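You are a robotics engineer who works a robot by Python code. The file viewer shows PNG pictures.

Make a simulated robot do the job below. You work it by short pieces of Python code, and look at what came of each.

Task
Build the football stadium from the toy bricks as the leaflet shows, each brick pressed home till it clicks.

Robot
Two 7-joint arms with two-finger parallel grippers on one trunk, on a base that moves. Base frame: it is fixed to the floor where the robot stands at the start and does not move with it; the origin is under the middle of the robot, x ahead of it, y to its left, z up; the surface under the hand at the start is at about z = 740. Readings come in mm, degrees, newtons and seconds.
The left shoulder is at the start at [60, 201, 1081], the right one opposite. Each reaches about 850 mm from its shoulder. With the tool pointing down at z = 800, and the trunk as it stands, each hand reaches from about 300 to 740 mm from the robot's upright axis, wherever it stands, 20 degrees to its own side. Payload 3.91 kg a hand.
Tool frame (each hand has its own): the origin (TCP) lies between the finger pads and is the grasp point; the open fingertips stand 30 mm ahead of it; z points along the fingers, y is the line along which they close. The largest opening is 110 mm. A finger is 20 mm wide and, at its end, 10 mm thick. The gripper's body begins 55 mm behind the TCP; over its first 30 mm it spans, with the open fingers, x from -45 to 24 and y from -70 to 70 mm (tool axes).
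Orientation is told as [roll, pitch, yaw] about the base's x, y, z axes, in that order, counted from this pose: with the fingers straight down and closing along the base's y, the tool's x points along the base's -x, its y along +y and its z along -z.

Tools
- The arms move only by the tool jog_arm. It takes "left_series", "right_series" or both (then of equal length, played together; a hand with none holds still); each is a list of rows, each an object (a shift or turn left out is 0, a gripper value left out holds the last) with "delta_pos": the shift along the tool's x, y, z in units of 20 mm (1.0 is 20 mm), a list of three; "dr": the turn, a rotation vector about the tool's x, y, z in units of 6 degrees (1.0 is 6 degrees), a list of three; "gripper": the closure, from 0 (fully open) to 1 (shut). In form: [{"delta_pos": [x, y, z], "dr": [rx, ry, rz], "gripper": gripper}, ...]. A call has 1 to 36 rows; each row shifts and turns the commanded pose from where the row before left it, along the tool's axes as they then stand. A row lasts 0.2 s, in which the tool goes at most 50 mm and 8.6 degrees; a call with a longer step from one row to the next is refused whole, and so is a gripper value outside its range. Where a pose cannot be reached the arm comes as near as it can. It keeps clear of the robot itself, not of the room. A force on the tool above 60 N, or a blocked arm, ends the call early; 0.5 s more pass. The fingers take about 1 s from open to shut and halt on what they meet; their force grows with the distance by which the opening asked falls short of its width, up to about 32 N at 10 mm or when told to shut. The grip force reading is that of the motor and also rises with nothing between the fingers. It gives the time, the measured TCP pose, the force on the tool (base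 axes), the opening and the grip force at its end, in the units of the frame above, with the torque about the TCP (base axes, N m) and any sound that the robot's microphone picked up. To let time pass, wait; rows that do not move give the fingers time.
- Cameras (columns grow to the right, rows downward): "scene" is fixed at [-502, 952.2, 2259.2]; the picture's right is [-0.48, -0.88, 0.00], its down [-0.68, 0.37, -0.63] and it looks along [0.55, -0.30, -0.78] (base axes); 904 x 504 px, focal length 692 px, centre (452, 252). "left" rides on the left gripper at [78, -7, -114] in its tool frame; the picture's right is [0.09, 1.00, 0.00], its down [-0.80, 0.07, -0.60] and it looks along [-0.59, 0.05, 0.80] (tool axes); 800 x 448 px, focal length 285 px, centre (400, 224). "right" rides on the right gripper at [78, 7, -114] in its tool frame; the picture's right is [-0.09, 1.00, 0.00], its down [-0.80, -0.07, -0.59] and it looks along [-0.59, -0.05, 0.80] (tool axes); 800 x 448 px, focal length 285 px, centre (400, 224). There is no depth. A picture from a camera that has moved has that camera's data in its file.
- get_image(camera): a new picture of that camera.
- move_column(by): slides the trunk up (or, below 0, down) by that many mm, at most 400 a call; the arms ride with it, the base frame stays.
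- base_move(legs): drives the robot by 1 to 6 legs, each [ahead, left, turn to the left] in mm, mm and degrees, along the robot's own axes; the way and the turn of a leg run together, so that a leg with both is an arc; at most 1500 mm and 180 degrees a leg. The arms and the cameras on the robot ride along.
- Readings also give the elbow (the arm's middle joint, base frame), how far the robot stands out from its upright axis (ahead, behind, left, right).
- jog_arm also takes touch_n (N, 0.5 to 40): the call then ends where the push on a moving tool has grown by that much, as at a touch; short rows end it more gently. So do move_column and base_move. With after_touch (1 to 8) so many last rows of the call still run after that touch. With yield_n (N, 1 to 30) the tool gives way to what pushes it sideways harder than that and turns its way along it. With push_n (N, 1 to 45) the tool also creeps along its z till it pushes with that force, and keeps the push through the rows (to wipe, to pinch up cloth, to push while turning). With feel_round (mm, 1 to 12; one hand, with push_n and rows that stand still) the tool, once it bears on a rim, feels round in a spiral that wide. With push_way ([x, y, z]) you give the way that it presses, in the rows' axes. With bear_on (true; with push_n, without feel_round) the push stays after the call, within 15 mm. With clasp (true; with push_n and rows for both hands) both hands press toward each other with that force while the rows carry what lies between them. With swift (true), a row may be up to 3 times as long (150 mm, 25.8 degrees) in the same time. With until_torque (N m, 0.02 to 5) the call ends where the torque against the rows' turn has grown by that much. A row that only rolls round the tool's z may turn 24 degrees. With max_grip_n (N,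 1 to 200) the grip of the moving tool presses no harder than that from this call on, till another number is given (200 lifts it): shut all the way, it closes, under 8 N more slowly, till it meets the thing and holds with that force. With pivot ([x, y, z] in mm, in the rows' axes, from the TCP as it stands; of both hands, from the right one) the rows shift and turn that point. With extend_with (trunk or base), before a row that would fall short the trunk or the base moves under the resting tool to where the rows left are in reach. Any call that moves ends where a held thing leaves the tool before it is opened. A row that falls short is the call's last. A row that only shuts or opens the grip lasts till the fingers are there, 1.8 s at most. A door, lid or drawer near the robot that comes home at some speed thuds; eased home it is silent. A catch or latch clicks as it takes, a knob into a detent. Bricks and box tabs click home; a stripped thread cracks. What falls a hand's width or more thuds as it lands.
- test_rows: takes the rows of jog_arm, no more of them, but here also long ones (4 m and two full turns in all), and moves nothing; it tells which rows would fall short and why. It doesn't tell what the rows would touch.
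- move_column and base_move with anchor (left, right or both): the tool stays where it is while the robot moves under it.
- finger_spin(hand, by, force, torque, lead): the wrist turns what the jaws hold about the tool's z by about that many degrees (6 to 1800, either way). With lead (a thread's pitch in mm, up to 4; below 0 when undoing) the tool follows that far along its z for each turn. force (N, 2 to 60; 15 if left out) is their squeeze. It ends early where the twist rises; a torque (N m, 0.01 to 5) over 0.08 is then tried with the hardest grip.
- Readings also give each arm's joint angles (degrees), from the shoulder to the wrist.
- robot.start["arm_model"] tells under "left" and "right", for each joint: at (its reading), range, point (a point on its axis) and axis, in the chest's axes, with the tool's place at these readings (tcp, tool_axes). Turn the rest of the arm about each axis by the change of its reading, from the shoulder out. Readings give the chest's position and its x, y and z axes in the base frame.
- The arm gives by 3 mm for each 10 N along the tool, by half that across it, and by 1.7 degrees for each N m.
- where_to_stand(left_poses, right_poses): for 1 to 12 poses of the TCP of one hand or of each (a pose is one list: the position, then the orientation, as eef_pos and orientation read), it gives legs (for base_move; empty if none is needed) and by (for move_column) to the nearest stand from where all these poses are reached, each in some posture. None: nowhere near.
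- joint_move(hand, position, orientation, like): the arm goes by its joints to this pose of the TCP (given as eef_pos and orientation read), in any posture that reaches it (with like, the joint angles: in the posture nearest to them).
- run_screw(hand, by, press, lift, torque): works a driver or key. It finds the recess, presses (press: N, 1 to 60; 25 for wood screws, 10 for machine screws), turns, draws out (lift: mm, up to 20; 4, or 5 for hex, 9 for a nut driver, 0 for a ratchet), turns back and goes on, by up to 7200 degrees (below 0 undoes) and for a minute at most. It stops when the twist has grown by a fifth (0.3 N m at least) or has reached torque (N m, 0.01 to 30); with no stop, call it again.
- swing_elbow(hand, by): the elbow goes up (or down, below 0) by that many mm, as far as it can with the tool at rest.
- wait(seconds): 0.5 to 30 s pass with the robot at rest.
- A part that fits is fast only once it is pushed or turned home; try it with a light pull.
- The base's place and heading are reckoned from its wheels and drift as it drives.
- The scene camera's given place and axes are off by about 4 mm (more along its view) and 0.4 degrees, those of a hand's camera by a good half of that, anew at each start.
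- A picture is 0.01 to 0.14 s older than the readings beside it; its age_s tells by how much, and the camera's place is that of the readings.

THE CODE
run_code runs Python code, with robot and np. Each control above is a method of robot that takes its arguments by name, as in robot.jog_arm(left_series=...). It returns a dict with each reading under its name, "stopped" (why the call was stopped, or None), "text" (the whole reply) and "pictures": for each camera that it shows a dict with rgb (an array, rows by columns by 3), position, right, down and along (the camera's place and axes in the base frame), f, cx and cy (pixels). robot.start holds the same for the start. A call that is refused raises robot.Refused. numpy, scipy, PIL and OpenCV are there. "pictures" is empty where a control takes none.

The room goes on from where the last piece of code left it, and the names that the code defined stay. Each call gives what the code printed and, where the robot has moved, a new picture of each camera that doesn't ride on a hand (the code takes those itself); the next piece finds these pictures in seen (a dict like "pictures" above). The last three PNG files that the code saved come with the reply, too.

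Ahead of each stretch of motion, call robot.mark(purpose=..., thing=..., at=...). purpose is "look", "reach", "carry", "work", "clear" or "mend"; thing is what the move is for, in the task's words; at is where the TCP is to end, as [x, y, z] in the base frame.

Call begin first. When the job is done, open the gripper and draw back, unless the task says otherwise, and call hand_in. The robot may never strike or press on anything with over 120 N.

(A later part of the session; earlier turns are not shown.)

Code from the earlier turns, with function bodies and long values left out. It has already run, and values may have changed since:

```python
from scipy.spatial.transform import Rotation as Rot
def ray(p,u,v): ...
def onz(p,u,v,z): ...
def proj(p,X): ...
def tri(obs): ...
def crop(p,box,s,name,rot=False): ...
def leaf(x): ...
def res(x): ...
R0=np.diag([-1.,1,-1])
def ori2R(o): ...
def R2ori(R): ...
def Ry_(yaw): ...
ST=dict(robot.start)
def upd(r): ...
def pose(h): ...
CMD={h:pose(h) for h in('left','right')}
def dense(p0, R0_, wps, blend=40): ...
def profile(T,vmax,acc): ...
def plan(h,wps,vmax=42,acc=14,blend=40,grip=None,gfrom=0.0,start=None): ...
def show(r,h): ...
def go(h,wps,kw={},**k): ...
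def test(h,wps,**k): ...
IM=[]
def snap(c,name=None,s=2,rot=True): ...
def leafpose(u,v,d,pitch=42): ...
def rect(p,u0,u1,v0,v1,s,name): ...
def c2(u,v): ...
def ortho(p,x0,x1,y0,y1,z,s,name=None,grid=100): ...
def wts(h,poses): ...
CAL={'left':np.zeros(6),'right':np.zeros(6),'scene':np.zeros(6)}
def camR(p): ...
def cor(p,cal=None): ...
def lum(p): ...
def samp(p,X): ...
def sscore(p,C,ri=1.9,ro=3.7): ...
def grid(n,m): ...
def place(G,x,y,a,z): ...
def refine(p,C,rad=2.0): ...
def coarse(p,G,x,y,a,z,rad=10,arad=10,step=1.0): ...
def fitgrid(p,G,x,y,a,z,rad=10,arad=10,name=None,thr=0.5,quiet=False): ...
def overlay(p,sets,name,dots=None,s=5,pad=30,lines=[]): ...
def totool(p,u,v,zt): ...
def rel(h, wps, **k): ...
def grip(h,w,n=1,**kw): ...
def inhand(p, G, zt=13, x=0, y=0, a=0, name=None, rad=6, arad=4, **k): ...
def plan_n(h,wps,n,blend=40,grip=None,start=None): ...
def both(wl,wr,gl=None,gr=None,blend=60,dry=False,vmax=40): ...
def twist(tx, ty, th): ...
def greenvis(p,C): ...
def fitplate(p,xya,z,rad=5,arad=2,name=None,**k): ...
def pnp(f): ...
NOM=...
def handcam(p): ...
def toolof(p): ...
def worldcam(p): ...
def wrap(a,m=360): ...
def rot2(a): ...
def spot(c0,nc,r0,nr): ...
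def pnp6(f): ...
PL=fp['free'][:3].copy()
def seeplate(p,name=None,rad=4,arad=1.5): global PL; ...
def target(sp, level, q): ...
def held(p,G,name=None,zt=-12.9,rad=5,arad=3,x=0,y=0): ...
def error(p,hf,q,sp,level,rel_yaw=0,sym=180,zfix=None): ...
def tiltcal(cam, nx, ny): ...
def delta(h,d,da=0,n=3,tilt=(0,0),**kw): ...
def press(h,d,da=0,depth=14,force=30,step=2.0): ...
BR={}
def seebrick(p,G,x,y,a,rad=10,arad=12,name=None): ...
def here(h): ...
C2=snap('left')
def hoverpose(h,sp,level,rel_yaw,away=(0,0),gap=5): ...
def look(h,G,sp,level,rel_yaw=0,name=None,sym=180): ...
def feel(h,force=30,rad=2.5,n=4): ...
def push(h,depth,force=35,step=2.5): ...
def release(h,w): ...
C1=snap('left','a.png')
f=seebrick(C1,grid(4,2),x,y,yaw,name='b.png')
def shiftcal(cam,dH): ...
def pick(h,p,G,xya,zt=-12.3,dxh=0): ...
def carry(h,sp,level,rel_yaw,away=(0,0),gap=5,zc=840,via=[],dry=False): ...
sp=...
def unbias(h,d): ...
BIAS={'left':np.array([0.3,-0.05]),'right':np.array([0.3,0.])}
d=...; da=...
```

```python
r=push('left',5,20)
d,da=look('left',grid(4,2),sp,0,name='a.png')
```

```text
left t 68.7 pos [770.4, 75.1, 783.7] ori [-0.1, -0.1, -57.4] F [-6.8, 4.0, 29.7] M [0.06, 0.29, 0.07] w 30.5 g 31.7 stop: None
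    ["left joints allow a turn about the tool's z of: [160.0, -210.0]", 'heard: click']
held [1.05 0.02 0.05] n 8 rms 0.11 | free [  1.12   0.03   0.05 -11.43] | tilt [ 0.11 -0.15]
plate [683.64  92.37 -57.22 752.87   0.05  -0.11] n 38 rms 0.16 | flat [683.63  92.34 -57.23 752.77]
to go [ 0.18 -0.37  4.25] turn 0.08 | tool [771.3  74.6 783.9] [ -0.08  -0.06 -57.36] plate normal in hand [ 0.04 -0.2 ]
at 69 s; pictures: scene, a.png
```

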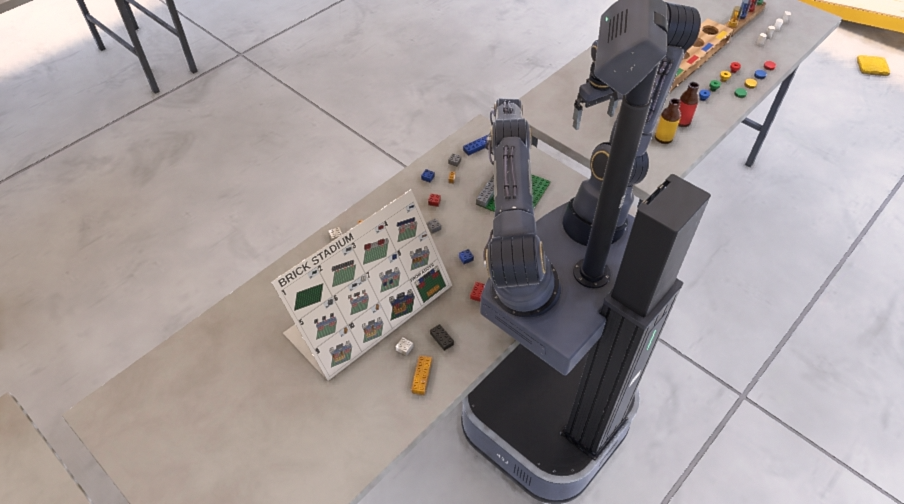

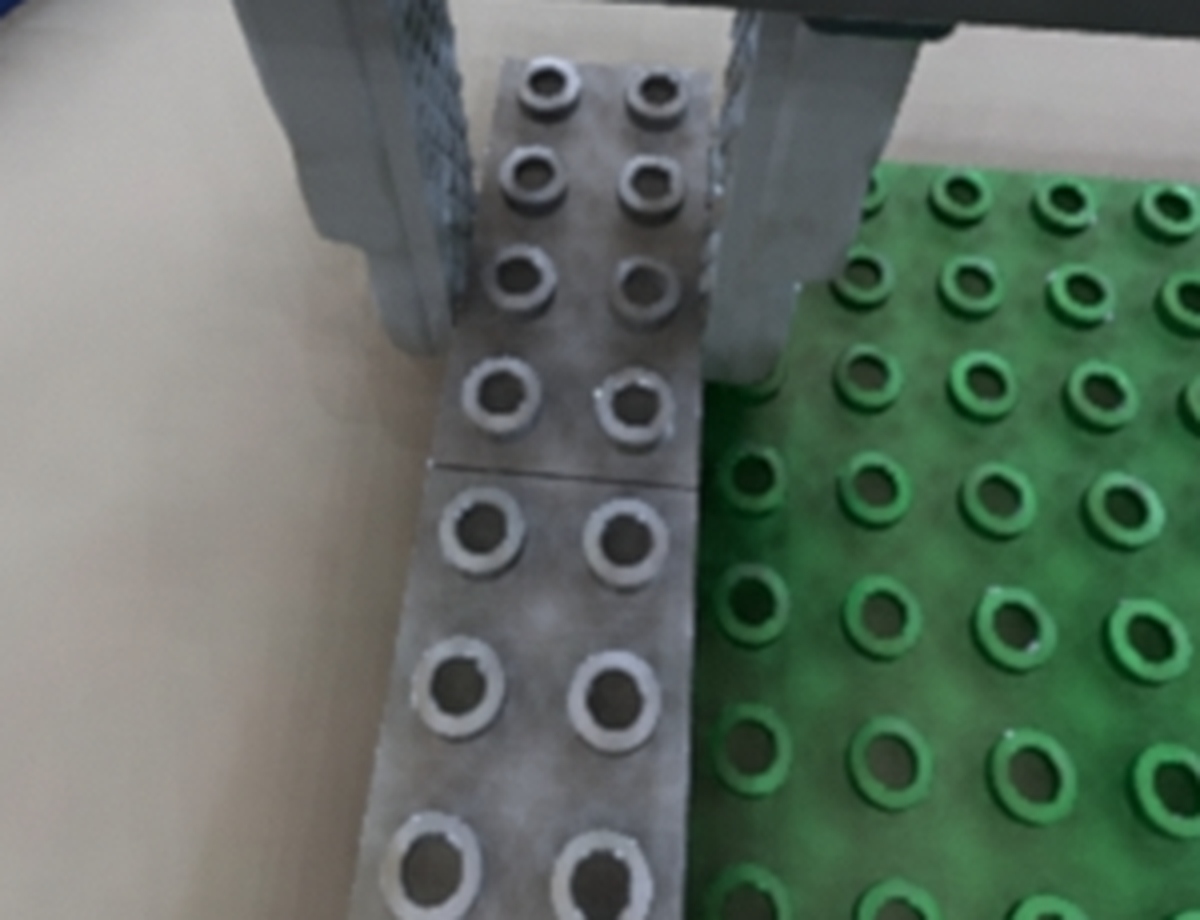

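```python
def release(h,w):
    F=ST[h+'_contact_force'][2]; up=float(np.clip(F/2.25,0,22))
    r=upd(robot.jog_arm(**{h+'_series':[{'delta_pos':[0,0,-up/20]},{'gripper':float(1-w/110)}]})); show(r,h); return r
BIAS={'left':np.array([0.42,-0.05]),'right':np.array([0.4,0.])}
robot.mark(purpose='clear',thing='grey 2x4 brick',at=[620.,230.,870.])
r=release('left',50); p0=here('left')
r=rel('left',[(p0+[0,0,62],Ry_(-57)),([620,230,870],Ry_(-10))],grip=68,blend=40)
robot.mark(purpose='reach',thing='red 2x3 brick',at=[411.,375.,778.])
r=upd(robot.base_move(legs=[[-100.,0,0]])); show(r,'left'); print(ST['robot x, y, heading'],ST['right_eef_pos'])
D1=snap('left','a.png'); D2=snap('right','b.png')
wps=[([411,375,850],Ry_(41.6)),([411,375,815],Ry_(41.6)),([411,375,776],Ry_(41.6))]
CMD['left']=pose('left'); test('left',wps)
```

```text
left t 69.6 pos [771.1, 76.4, 781.6] ori [-0.1, 0.0, -57.4] F [-0.9, 0.1, 0.2] M [-0.03, 0.01, -0.02] w 50.7 g 0.0 stop: None
    ["left joints allow a turn about the tool's z of: [160.0, -210.0]"]
left t 72.2 pos [618.9, 230.8, 869.6] ori [-0.1, 0.0, -9.7] F [-1.0, 0.8, 0.5] M [0.02, -0.01, 0.01] w 68.6 g 0.0 stop: None
    ["left joints allow a turn about the tool's z of: [230.0, -210.0]"]
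left t 73.5 pos [522.2, 198.1, 869.6] ori [-0.1, 0.0, -9.7] F [0.2, 0.2, -0.2] M [0.02, 0.02, 0.01] w 68.6 g 0.2 stop: None
[155.4, 146.7, 19.4] [554.9, -171.1, 980.8]
12 every row is in reach
at 73 s; pictures: scene, a.png, b.png
```

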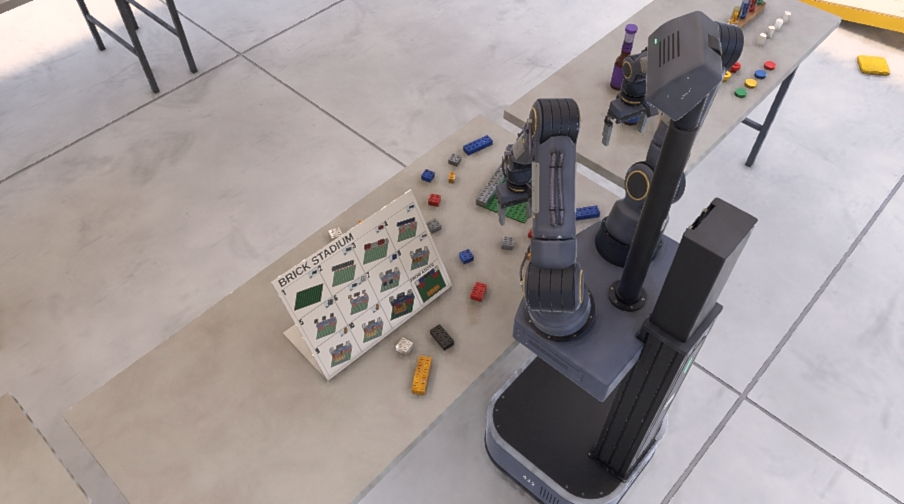

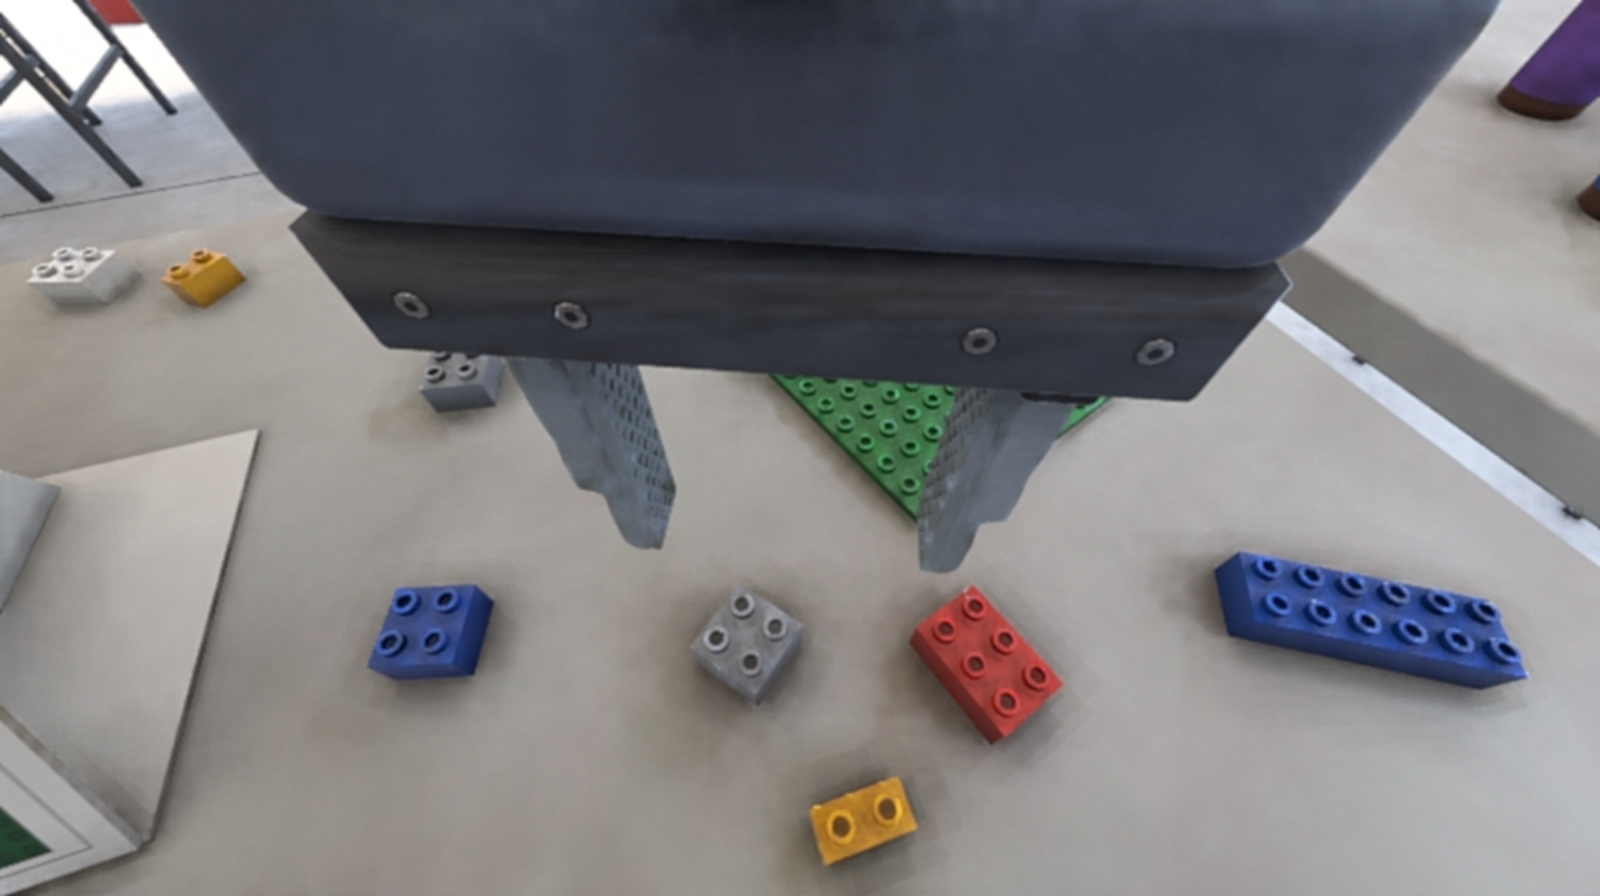

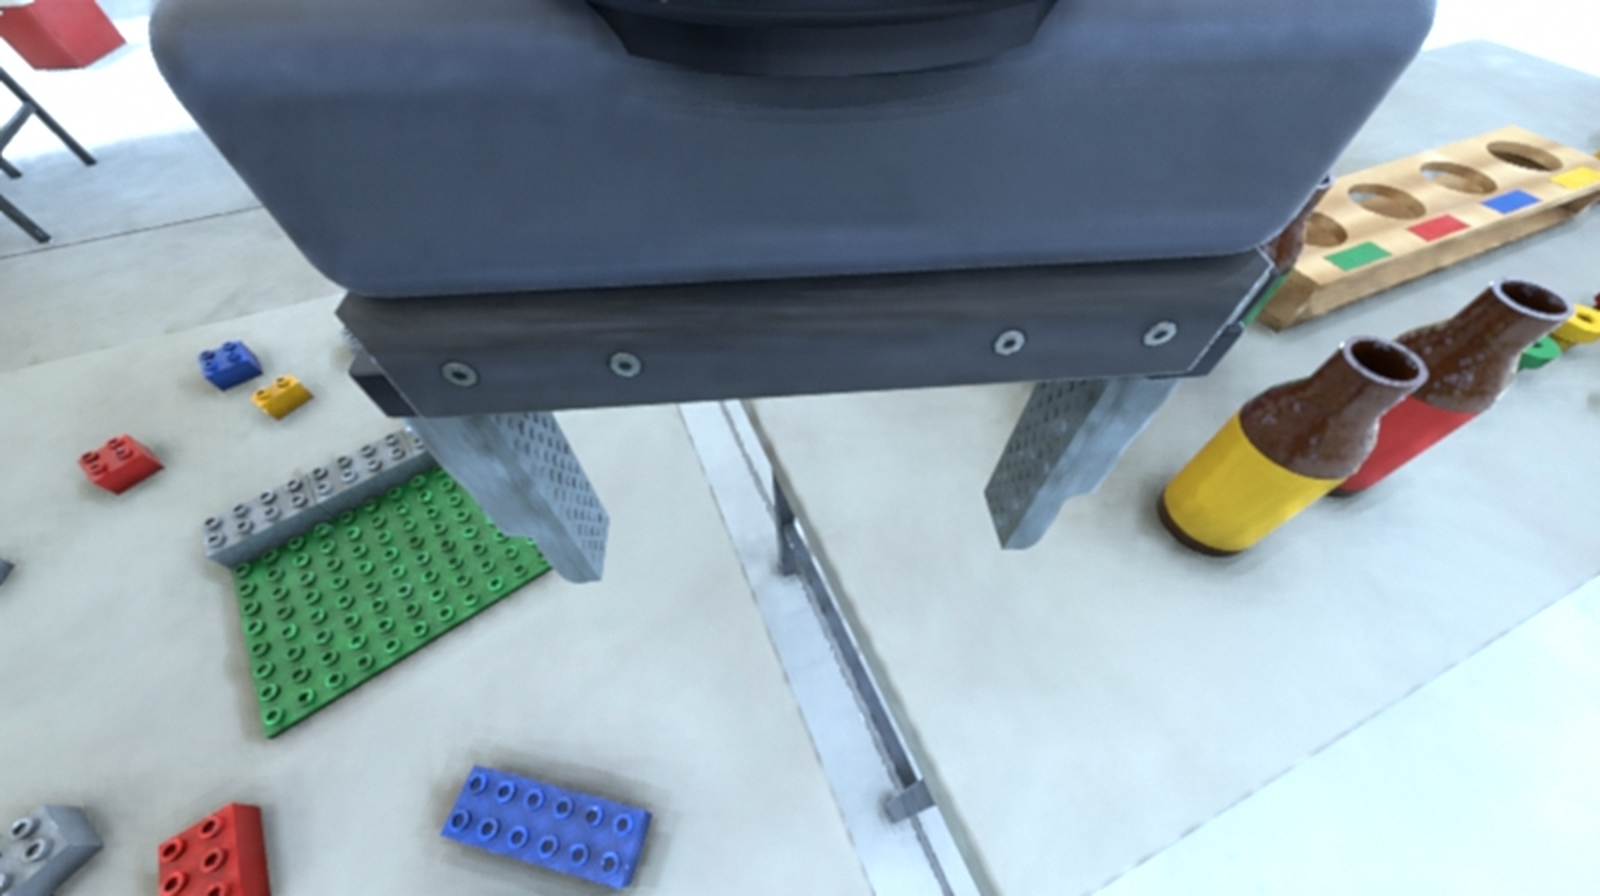

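```python
for n,(G,x,y,a,ar) in dict(R2=(grid(3,2),505,124,30,10),B1=(grid(6,2),510,-37,72,6),g1=(grid(2,2),517,218,35,45),b1=(grid(2,2),532,345,0,45),y2=(grid(2,1),453,180,-75,30),W2=(grid(2,2),790,630,0,45),y4=(grid(2,1),780,552,0,90)).items():
    print(n,end=' '); BR[n]=seebrick(D1,G,x,y,a,rad=14,arad=ar)['xya']
print('g2',seebrick(C2,grid(2,2),672,365,0,rad=14,arad=45)['xya'])
PL0=PL.copy(); f,q=seeplate(D2,'b.png',rad=7,arad=2); print(PL0); PL=PL0.copy()
seebrick(D2,grid(6,2),*BR['B1'])
robot.mark(purpose='reach',thing='red 2x3 brick',at=[411.,375.,778.])
r=rel('left',wps[:2],grip=68,blend=30)
C1=snap('left','a.png'); f=seebrick(C1,grid(2,3),411,375,41.6)
```

```text
R2 fit [504.48 123.94  30.21] z 765.3 n 6 / 6 rms 0.06 sc 0.71 | free [504.47 123.97  30.21 765.37] 0.06
B1 fit [509.37 -37.28  72.15] z 765.3 n 12 / 12 rms 0.11 sc 0.81 | free [509.25 -36.83  72.2  765.7 ] 0.11
g1 fit [518.97 216.07  52.12] z 765.3 n 4 / 4 rms 0.08 sc 0.78 | free [518.48 215.98  52.11 766.77] 0.03
b1 fit [533.41 342.52  -1.12] z 765.3 n 4 / 4 rms 0.05 sc 0.82 | free [533.65 342.88  -1.12 764.73] 0.04
y2 fit [455.83 179.57 -77.27] z 765.3 n 2 / 2 rms 0.01 sc 0.78 | free [455.82 179.6  -77.27 765.49] 0.0
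W2 fit [782.31 628.72  -4.37] z 765.3 n 4 / 4 rms 0.11 sc 0.27 | free [784.61 631.63  -4.37 763.81] 0.1
y4 fit [776.26 554.49 -22.14] z 765.3 n 2 / 2 rms 0.0 sc 0.38 | free [775.98 554.19 -22.09 765.49] 0.0
fit [677.79 369.13   4.09] z 765.3 n 4 / 4 rms 0.3 sc 0.72 | free [677.35 368.85   4.06 766.27] 0.23
g2 [677.79188576 369.12687235   4.08649474]
plate [684.42  91.7  -57.73 748.94   0.2   -0.32] n 61 rms 0.15 | flat [684.27  91.48 -57.68 749.09]
[683.63078104  92.33719741 -57.22638202]
fit [508.3  -37.86  71.6 ] z 765.3 n 12 / 12 rms 0.28 sc 0.59 | free [508.6  -36.46  71.64 761.6 ] 0.15
left t 76.0 pos [407.9, 374.1, 815.1] ori [0.1, 0.0, 41.5] F [0.3, 0.0, 1.1] M [0.02, -0.05, 0.0] w 68.6 g 0.0 stop: None
    ["left joints allow a turn about the tool's z of: [280.0, -210.0]"]
fit [412.55 372.77  41.8 ] z 765.3 n 6 / 6 rms 0.1 sc 0.68 | free [412.62 372.85  41.8  765.09] 0.1
at 76 s; pictures: scene, b.png, a.png
```

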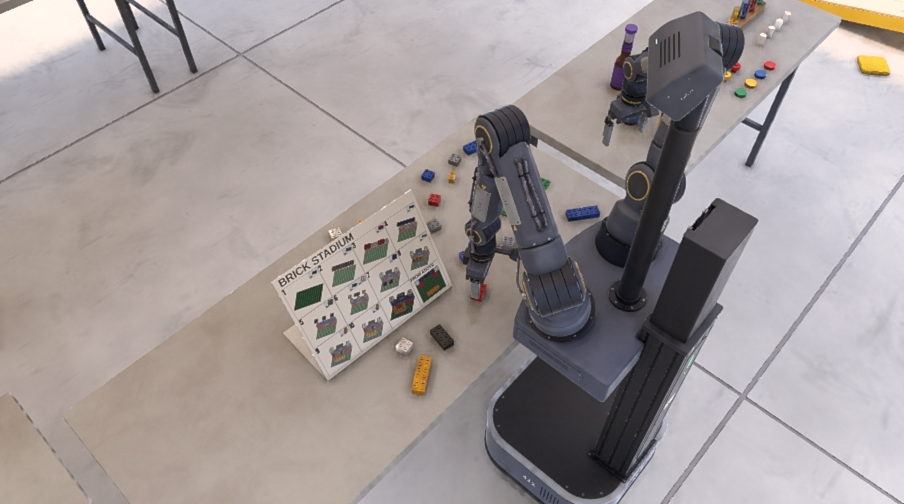

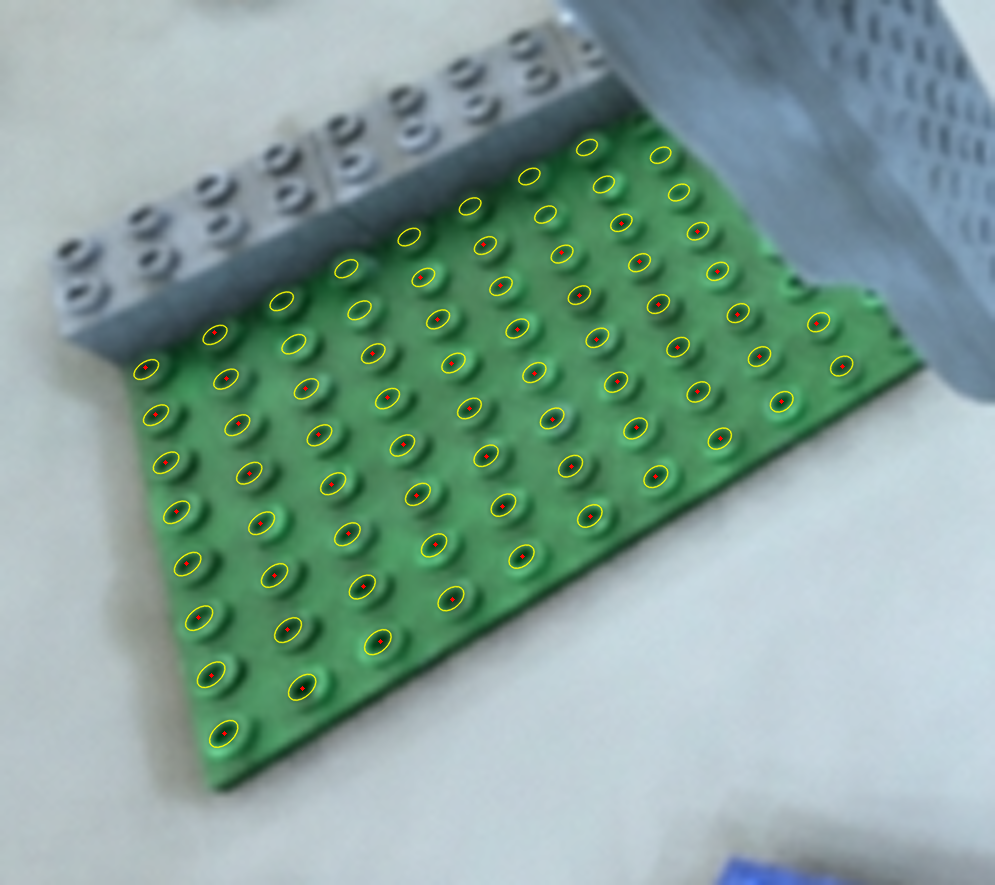

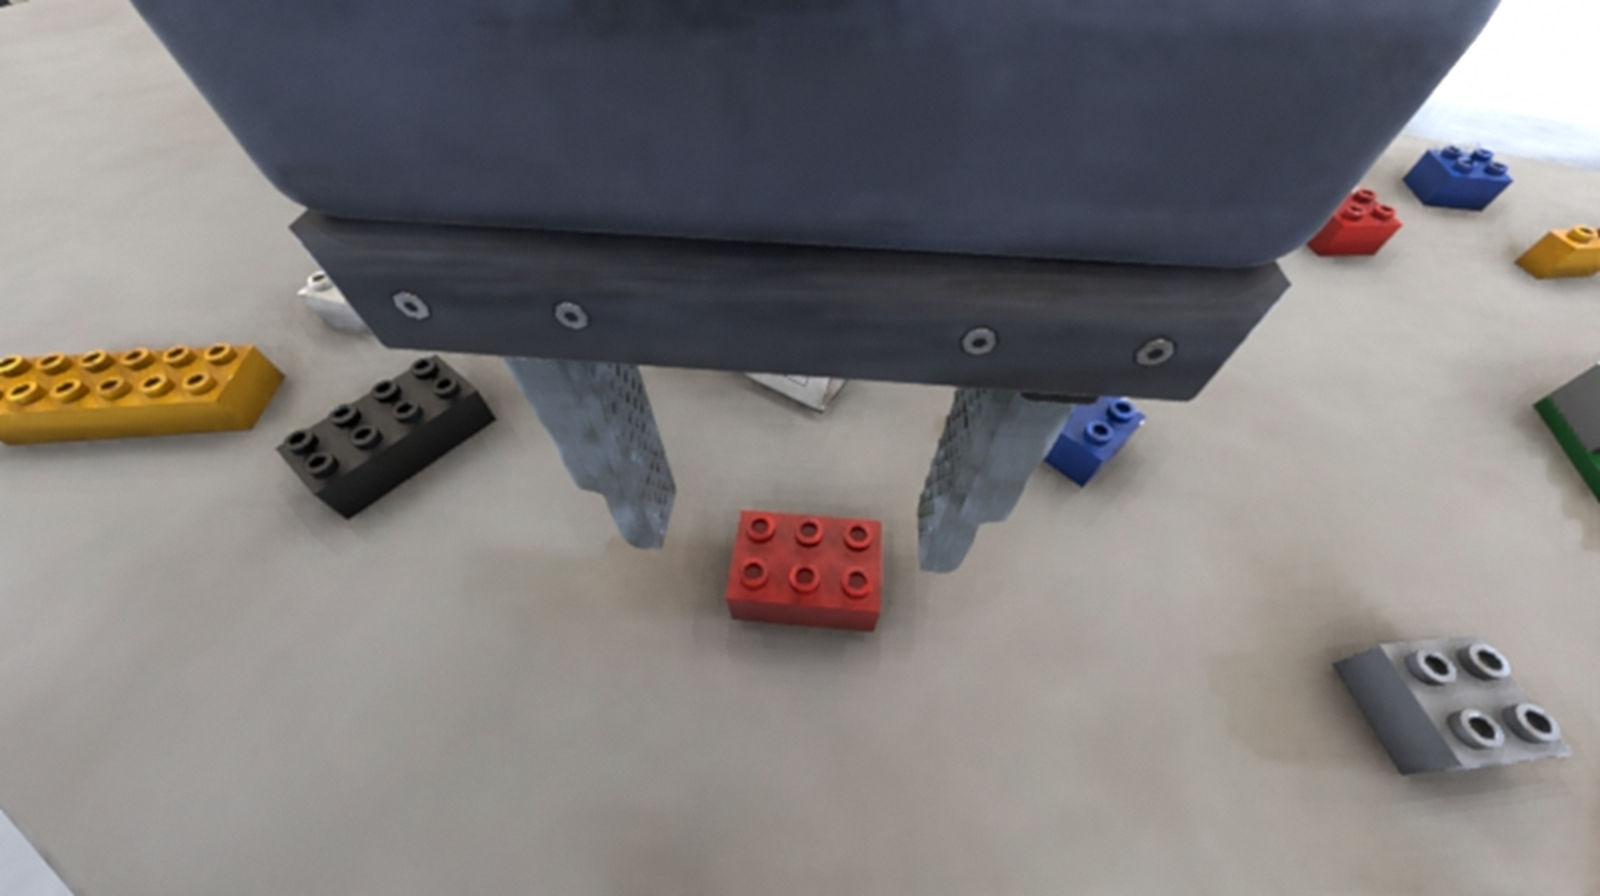

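```python
shiftcal('right',[0,0,3.4]); tiltcal('right',-0.3,-0.2)
BR['K']=seebrick(C1,grid(4,2),329,526,5,rad=10,arad=10)['xya']; BR['Y']=seebrick(C1,grid(6,2),258,618,-42,rad=7,arad=10)['xya']
hf=pick('left',C1,grid(2,3),f['xya'])
if 44<ST['left_width']<49:
    sp=spot(1,3,2,2)
    robot.mark(purpose='carry',thing='red 2x3 brick',at=[680.,157.,784.])
    r=carry('left',sp,0,90,(0,-4),gap=5)
    d,da=look('left',grid(2,3),sp,0,90,name='a.png'); d=unbias('left',d)
```

```text
fit [334.42 525.4    7.39] z 765.3 n 8 / 8 rms 0.17 sc 0.83 | free [334.28 526.74   7.31 764.24] 0.11
fit [263.73 619.23 -38.54] z 765.3 n 11 / 12 rms 0.23 sc 0.73 | free [262.81 622.28 -38.23 763.62] 0.11
fit [412.55 372.77  41.81] z 765.3 n 6 / 6 rms 0.11 sc 0.68 | free [412.63 372.86  41.81 765.06] 0.11
left t 78.5 pos [413.9, 374.3, 778.5] ori [0.0, 0.0, 41.5] F [-0.4, -0.2, 1.5] M [-0.01, -0.03, 0.01] w 46.5 g 31.8 stop: None
    ["left joints allow a turn about the tool's z of: [360.0, -290.0]"]
held [-2.18 -0.07 -0.16] n 6 rms 0.16 | free [ -1.81  -0.04  -0.16 -12.92] | tilt [-0.41 -0.73]
left t 82.2 pos [678.7, 155.7, 794.2] ori [0.0, -0.2, 33.3] F [0.4, -0.1, 0.2] M [0.01, -0.01, 0.04] w 46.5 g 31.6 stop: None
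    ["left joints allow a turn about the tool's z of: [250.0, -140.0]"]
held [-1.89 -0.03 -0.03] n 6 rms 0.13 | free [ -2.07  -0.05  -0.04 -12.62] | tilt [-0.6   0.21]
plate [682.64  91.57 -57.23 753.25   0.2   -0.06] n 51 rms 0.19 | flat [682.64  91.59 -57.24 753.18]
to go [ 1.64  2.94 -3.82] turn -0.55 | tool [679.2 154.2 793.6] [-0.06 -0.22 33.36] plate normal in hand [ 0.07 -0.2 ]
at 82 s; pictures: scene, a.png
```

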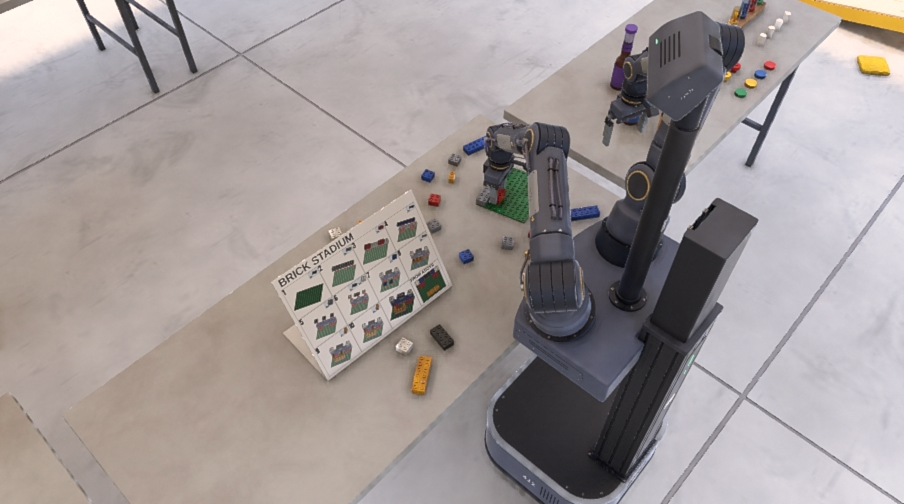

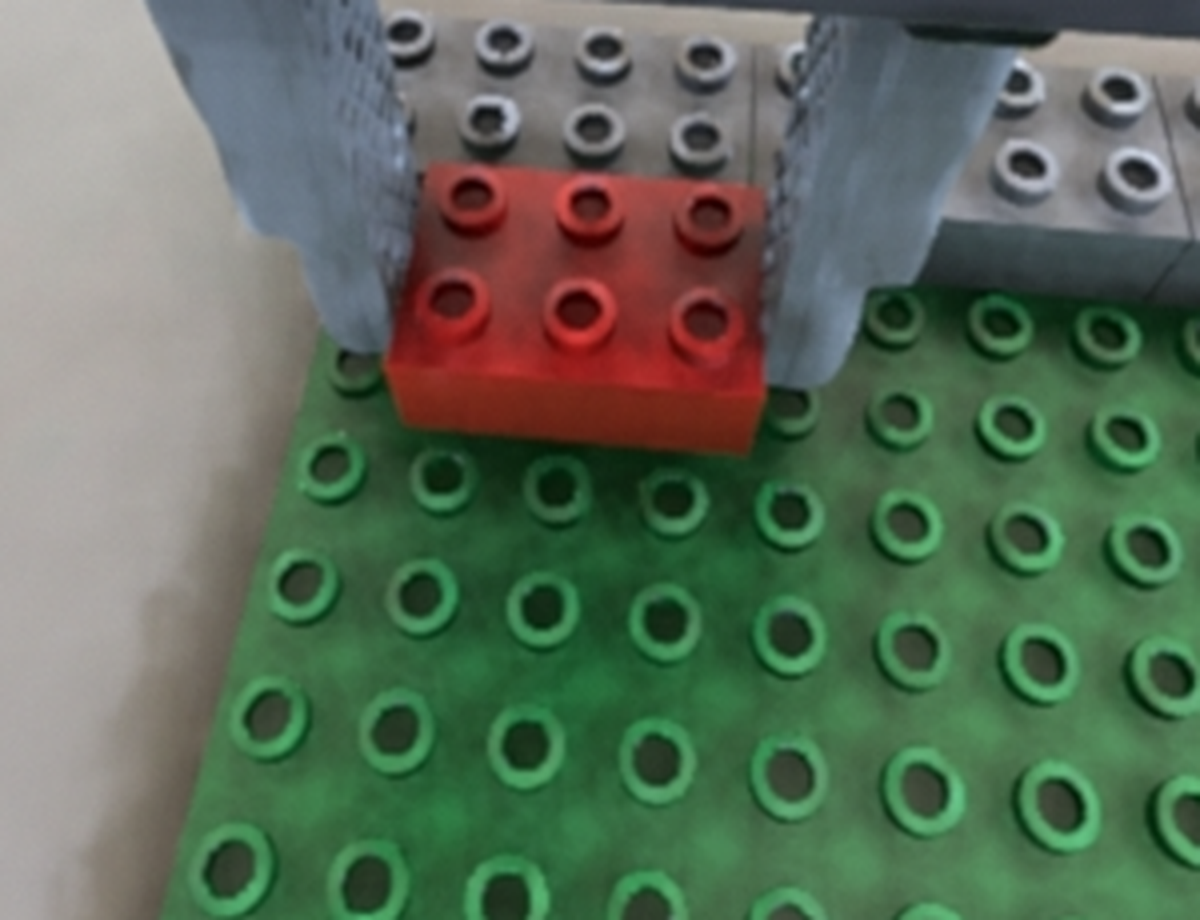

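```python
def shoulder(h):
    x,y,a=ST['robot x, y, heading']; return np.array([x,y])+rot2(a)@[60,201 if h=='left' else -201]
def push(h,depth,force=35,step=2.5,comp=0.1):
    p,Rm=pose(h); n=int(np.ceil(depth/step)); rad=p[:2]-shoulder(h); rad/=np.linalg.norm(rad)
    v=np.r_[-rad*comp*depth,-depth]
    rows=[{'delta_pos':[float(x) for x in Rm.T@v/n/20]}]*n
    r=upd(robot.jog_arm(**{h+'_series':rows},touch_n=force)); show(r,h); return r
def seat(h,G,sp,level,rel_yaw,d,da,thing,studs=None,name='a.png'):
    studs=studs or len(G); L_=lambda nm=None:(lambda d,da:(unbias(h,d),da))(*look(h,G,sp,level,rel_yaw,name=nm))
    p=here(h)
    for k in range(3):
        if np.hypot(*d[:2])<1.0 and abs(da)<0.6: break
        g=1-0.35/max(np.hypot(*d[:2]),0.7)
        delta(h,[d[0]*g,d[1]*g,min(0,d[2]+1.5) if d[2]<-0.8 else 1.5],da*0.9 if abs(da)>0.25 else 0); d,da=L_()
    else:
        if np.hypot(*d[:2])>1.2: print('NOT ALIGNED'); return False
    p=here(h); robot.mark(purpose='work',thing=thing,at=[float(p[0]+d[0]),float(p[1]+d[1]),float(p[2]+d[2]-4.3)])
    r=delta(h,[d[0]*0.4,d[1]*0.4,d[2]-3.0],0); clicked='click' in r['text']; d,da=L_()
    if np.hypot(*d[:2])>0.9: print('ON THE RIM',d); return False
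    if not clicked:
        F=3.0*studs+3
        r=push(h,max(4,4.3-d[2]+(F-ST[h+'_contact_force'][2])/2.1-1.5),min(40,F+8)); clicked='click' in r['text']
    if not clicked and not r['stopped']:
        r=push(h,4,15); clicked='click' in r['text']
    d,da=L_(name); print('CLICK' if clicked else 'NO CLICK',d.round(2)); return clicked
ok=seat('left',grid(2,3),sp,0,90,d,da,'red 2x3 brick')
```

```text
left t 83.3 pos [682.5, 158.0, 790.1] ori [0.0, -0.2, 32.7] F [-0.2, -0.4, 0.3] M [0.02, 0.01, 0.02] w 46.5 g 31.8 stop: None
    ["left joints allow a turn about the tool's z of: [250.0, -140.0]"]
held [-2.08 -0.05 -0.03] n 6 rms 0.1 | free [ -2.08  -0.05  -0.03 -12.62] | tilt [-0.51  0.26]
plate [683.14  91.15 -57.33 752.06   0.11   0.04] n 49 rms 0.19 | flat [683.14  91.16 -57.34 752.  ]
to go [ 0.04 -0.79 -1.44] turn -0.03 | tool [681.4 157.4 790. ] [ 0.01 -0.21 32.74] plate normal in hand [ 0.18 -0.1 ]
left t 84.1 pos [681.5, 156.4, 792.5] ori [0.0, -0.2, 32.7] F [0.4, -0.8, 0.3] M [-0.02, 0.0, -0.02] w 46.5 g 32.3 stop: None
    ["left joints allow a turn about the tool's z of: [250.0, -140.0]"]
held [-2.07 -0.04  0.  ] n 6 rms 0.07 | free [ -2.03  -0.03   0.   -12.69] | tilt [-0.42  0.25]
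plate [683.63  90.41 -57.35 753.1    0.15  -0.03] n 50 rms 0.21 | flat [683.63  90.42 -57.36 753.05]
to go [ 0.11  0.08 -2.36] turn -0.11 | tool [681.8 155.8 792. ] [-0.02 -0.2  32.76] plate normal in hand [ 0.09 -0.13]
left t 84.9 pos [682.2, 158.6, 789.9] ori [0.0, -0.2, 32.7] F [0.3, 0.0, 2.2] M [0.03, -0.01, -0.03] w 46.5 g 31.8 stop: None
    ["left joints allow a turn about the tool's z of: [250.0, -140.0]"]
held [-2.03 -0.05 -0.  ] n 6 rms 0.1 | free [ -2.01  -0.05  -0.   -12.72] | tilt [-0.51  0.28]
plate [683.25  92.19 -57.34 753.78   0.12  -0.02] n 48 rms 0.21 | flat [683.25  92.2  -57.35 753.74]
to go [-0.05 -0.04  1.22] turn -0.08 | tool [681.6 157.7 789.1] [-0.05 -0.15 32.74] plate normal in hand [ 0.07 -0.13]
left t 86.3 pos [680.0, 157.2, 784.6] ori [-0.4, -0.6, 32.7] F [0.6, 0.3, 18.4] M [0.03, 0.03, -0.02] w 46.5 g 32.2 stop: None
    ["left joints allow a turn about the tool's z of: [250.0, -140.0]", 'heard: click']
held [-2.   -0.05  0.  ] n 6 rms 0.07 | free [ -2.08  -0.06  -0.   -12.58] | tilt [-0.47  0.09]
plate [682.99  90.95 -57.39 752.95   0.2   -0.09] n 48 rms 0.19 | flat [683.    90.97 -57.4  752.89]
to go [-0.03 -0.01  4.37] turn -0.02 | tool [681.1 156.5 785.1] [-0.34 -0.53 32.63] plate normal in hand [ 0.34 -0.46]
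CLICK [-0.41 -0.19  4.37]
at 86 s; pictures: scene, a.png
```

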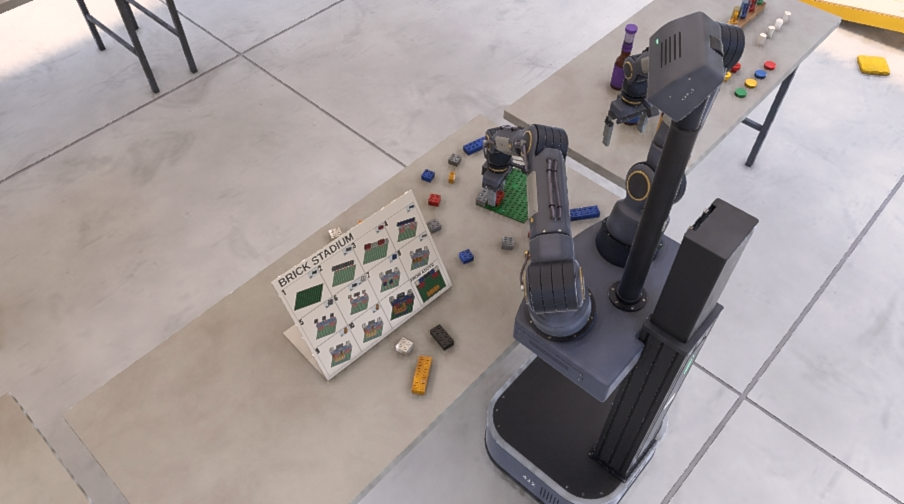

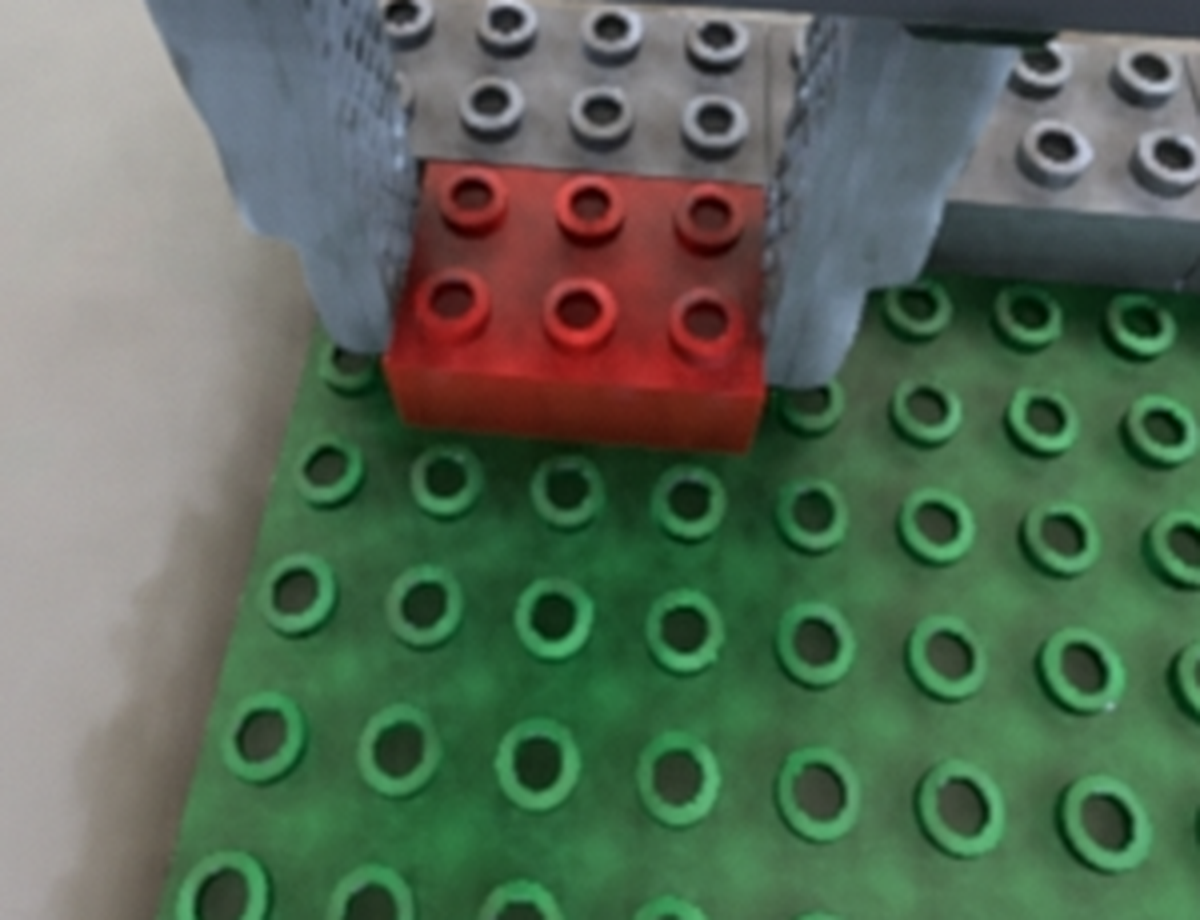

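```python
def unbias(h,d):
    yaw=R2ori(pose(h)[1])[2]; d=d.copy()
    if abs(wrap(yaw-PL[2],180))<45: d[:2]-=rot2(yaw)@BIAS[h]
    return d
def R2W(v):
    x,y,a=ST['robot x, y, heading']; return np.r_[np.array([x,y])+rot2(a)@v[:2],v[2]]
robot.mark(purpose='clear',thing='red 2x3 brick',at=[float(t) for t in R2W([270,330,900])])
r=release('left',66); p0=here('left')
x,y,a=BR['R2']
wl=[(p0+[0,0,65],Ry_(32.7)),([430,380,900],Ry_(15)),(R2W([270,330,900]),Ry_(7))]
wr=[([535,-60,950],Ry_(-20)),([x,y,860],Ry_(a-90)),([x,y,815],Ry_(a-90))]
both(wl,wr,52,68,dry=True,blend=40)
```

```text
left t 87.2 pos [678.7, 159.6, 785.5] ori [0.2, -0.3, 32.7] F [-0.2, 0.2, -0.4] M [0.01, 0.03, 0.05] w 66.7 g 0.0 stop: None
    ["left joints allow a turn about the tool's z of: [250.0, -140.0]"]
18 every row is in reach
at 87 s; pictures: scene
```

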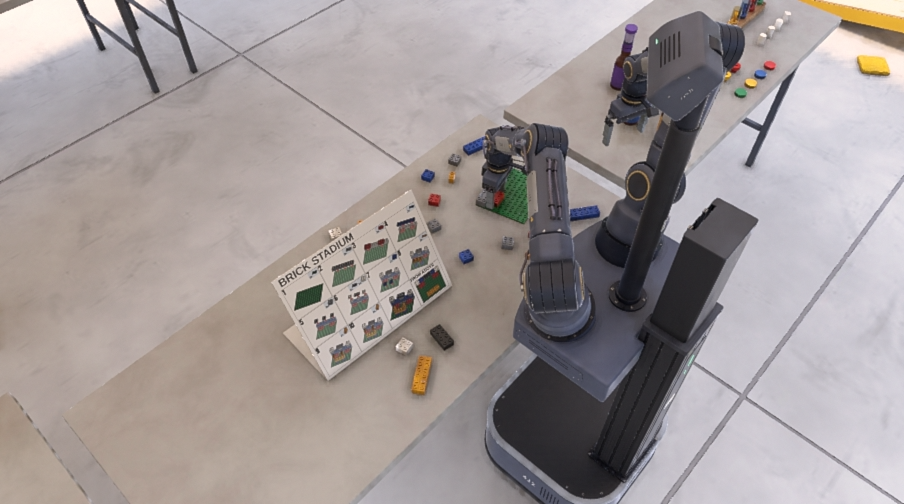

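```python
robot.mark(purpose='reach',thing='red 2x3 brick',at=[float(x),float(y),778.])
r=both(wl,wr,None,68,blend=40)
C1=snap('right','a.png'); f=seebrick(C1,grid(2,3),x,y,a-90,name='b.png')
print(pnp6(f))
```

```text
left t 91.9 pos [303.3, 548.4, 897.3] ori [-0.2, -0.1, 7.4] F [-0.5, -0.2, 0.2] M [-0.01, -0.01, -0.01] w 66.7 g 0.0 stop: None
    ["left joints allow a turn about the tool's z of: [170.0, -280.0]", "right joints allow a turn about the tool's z of: [150.0, -340.0]"]
right t 91.9 pos [504.2, 124.8, 816.2] ori [0.0, -0.1, -59.6] F [0.5, -0.1, -0.4] M [0.0, -0.01, 0.01] w 68.2 g 0.1 stop: None
    ["left joints allow a turn about the tool's z of: [170.0, -280.0]", "right joints allow a turn about the tool's z of: [150.0, -340.0]"]
fit [503.05 125.1  -60.35] z 765.3 n 6 / 6 rms 0.12 sc 0.71 | free [503.23 124.72 -60.37 764.37] 0.08
(array([503.24498607, 124.68391035, -60.3232406 , 764.30024377,  -0.15210554,  -0.2484854 ]), np.float64(0.07584882368986144))
at 92 s; pictures: scene, a.png, b.png
```

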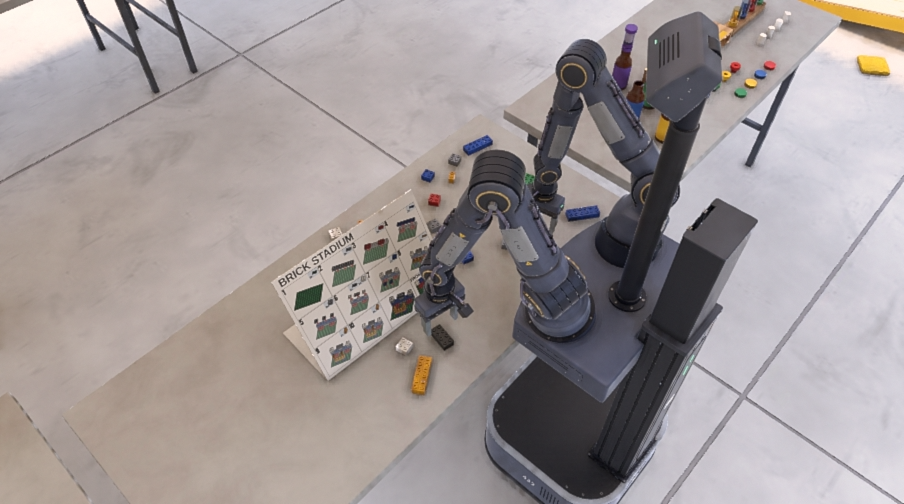

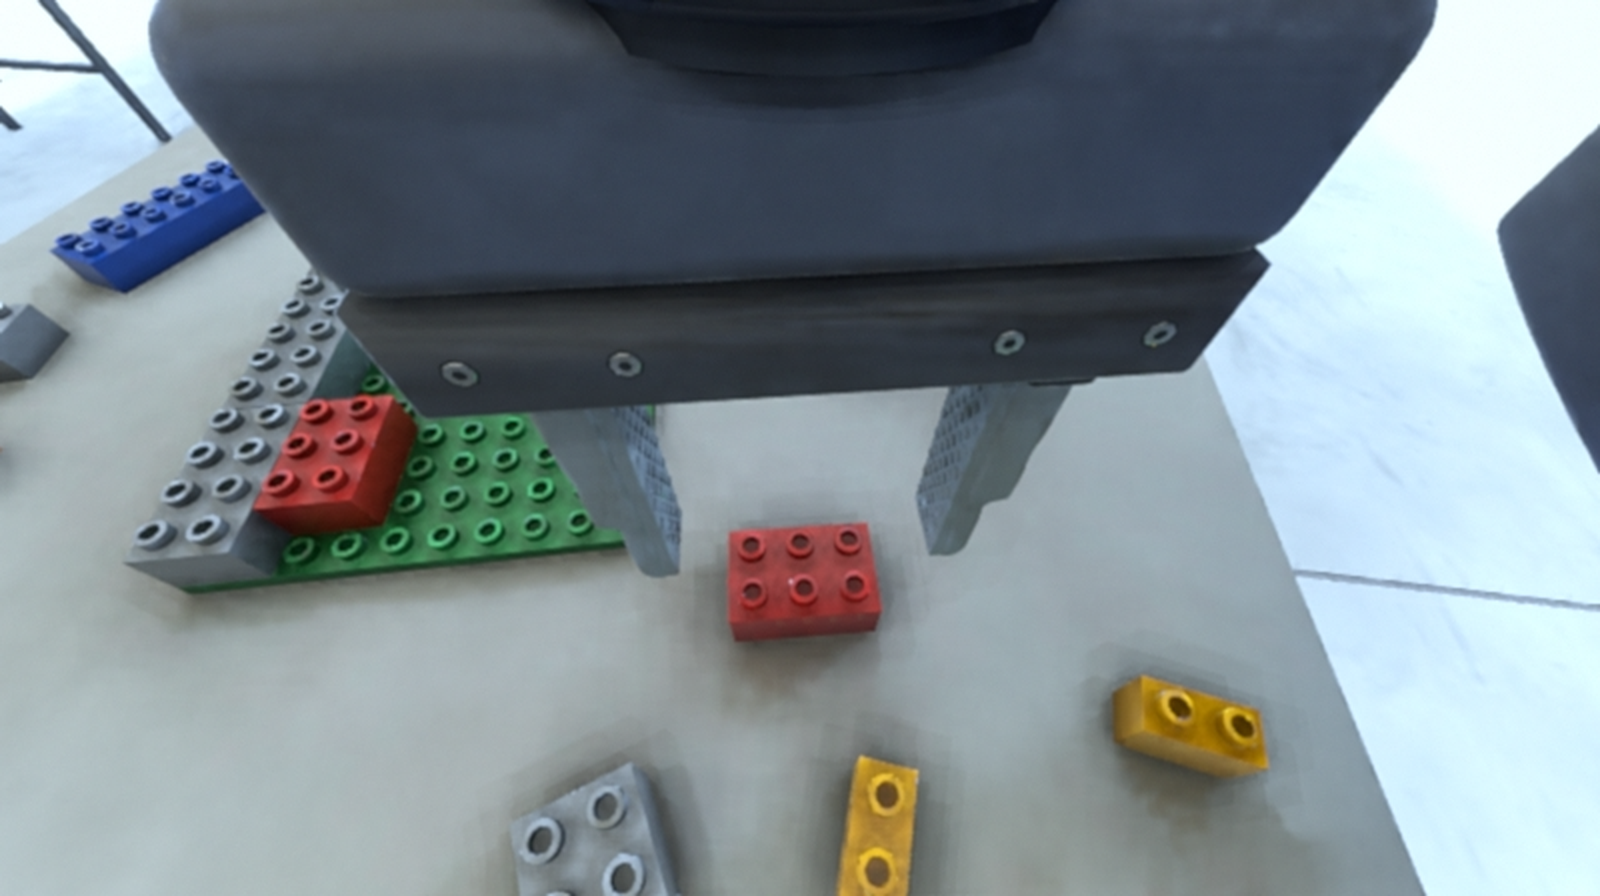

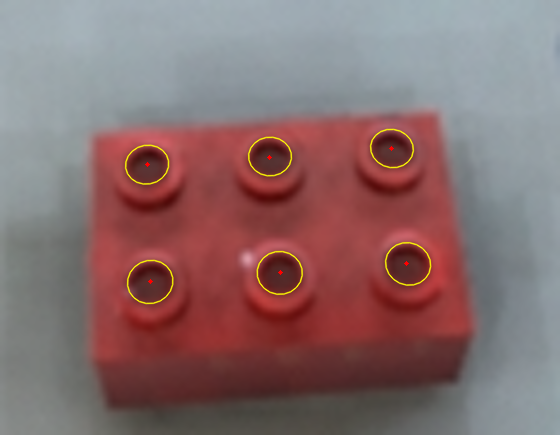

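```python
def yawcal(cam,a):
    t,M=NOM[cam]; Mh=R0@M@Rot.from_rotvec(CAL[cam][3:],degrees=True).as_matrix()
    Mn=Rot.from_rotvec([0,0,a],degrees=True).as_matrix()@Mh
    CAL[cam][3:]=Rot.from_matrix((R0@M).T@Mn).as_rotvec(degrees=True)
yawcal('right',0.45)
BR['y1']=seebrick(C1,grid(2,1),385,118,10,rad=10,arad=30)['xya']
BR['B2']=seebrick(C1,grid(6,2),918,80,-85,rad=7,arad=10,name='b.png')['xya']
hf=pick('right',C1,grid(2,3),f['xya'])
if 44<ST['right_width']<49:
    shiftcal('right',[0,-hf['free'][1],0]); hf=held(IM[-1],grid(2,3),zt=hf['free'][3])
    sp=spot(8,3,2,2)
    robot.mark(purpose='carry',thing='red 2x3 brick',at=[740.,62.,784.])
    r=carry('right',sp,0,90,(0,-5),gap=5)
    d,da=look('right',grid(2,3),sp,0,90,name='a.png'); d=unbias('right',d)
```

```text
fit [384.28 117.44   8.31] z 765.3 n 2 / 2 rms 0.08 sc 0.86 | free [383.67 116.89   8.14 764.13] 0.0
fit [911.15  77.12 -84.02] z 765.3 n 5 / 12 rms 0.38 sc 0.55 | free [925.16  73.19 -86.42 759.66] 0.07
fit [503.6  125.34 -59.93] z 765.3 n 6 / 6 rms 0.12 sc 0.71 | free [503.8  124.95 -59.95 764.35] 0.08
right t 94.5 pos [504.1, 123.7, 774.8] ori [-0.3, 0.1, -60.1] F [0.7, -0.6, 0.2] M [-0.01, 0.02, 0.0] w 46.5 g 31.7 stop: None
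    ["right joints allow a turn about the tool's z of: [240.0, -360.0]"]
held [-1.14 -0.34  0.07] n 6 rms 0.25 | free [ -2.01  -0.27   0.11 -10.8 ] | tilt [-0.37 -0.74]
held [-2.01 -0.    0.09] n 6 rms 0.1 | free [ -2.03   0.     0.09 -10.77] | tilt [-0.36 -0.68]
right t 99.0 pos [737.8, 57.5, 796.0] ori [-0.2, -0.3, 32.6] F [-0.4, 0.5, -0.1] M [0.02, 0.01, -0.02] w 46.5 g 32.1 stop: None
    ["right joints allow a turn about the tool's z of: [230.0, -190.0]"]
held [-2.04 -0.04  0.02] n 6 rms 0.16 | free [ -1.92  -0.06   0.02 -10.98] | tilt [ 0.27 -1.13]
plate [680.75  93.17 -57.27 750.73  -0.43   0.02] n 47 rms 0.19 | flat [680.77  93.17 -57.24 750.64]
to go [ 0.94  6.53 -9.68] turn 0.1 | tool [738.4  57.9 795.3] [-0.19 -0.32 32.61] plate normal in hand [0.57 0.16]
at 99 s; pictures: scene, b.png, a.png
```

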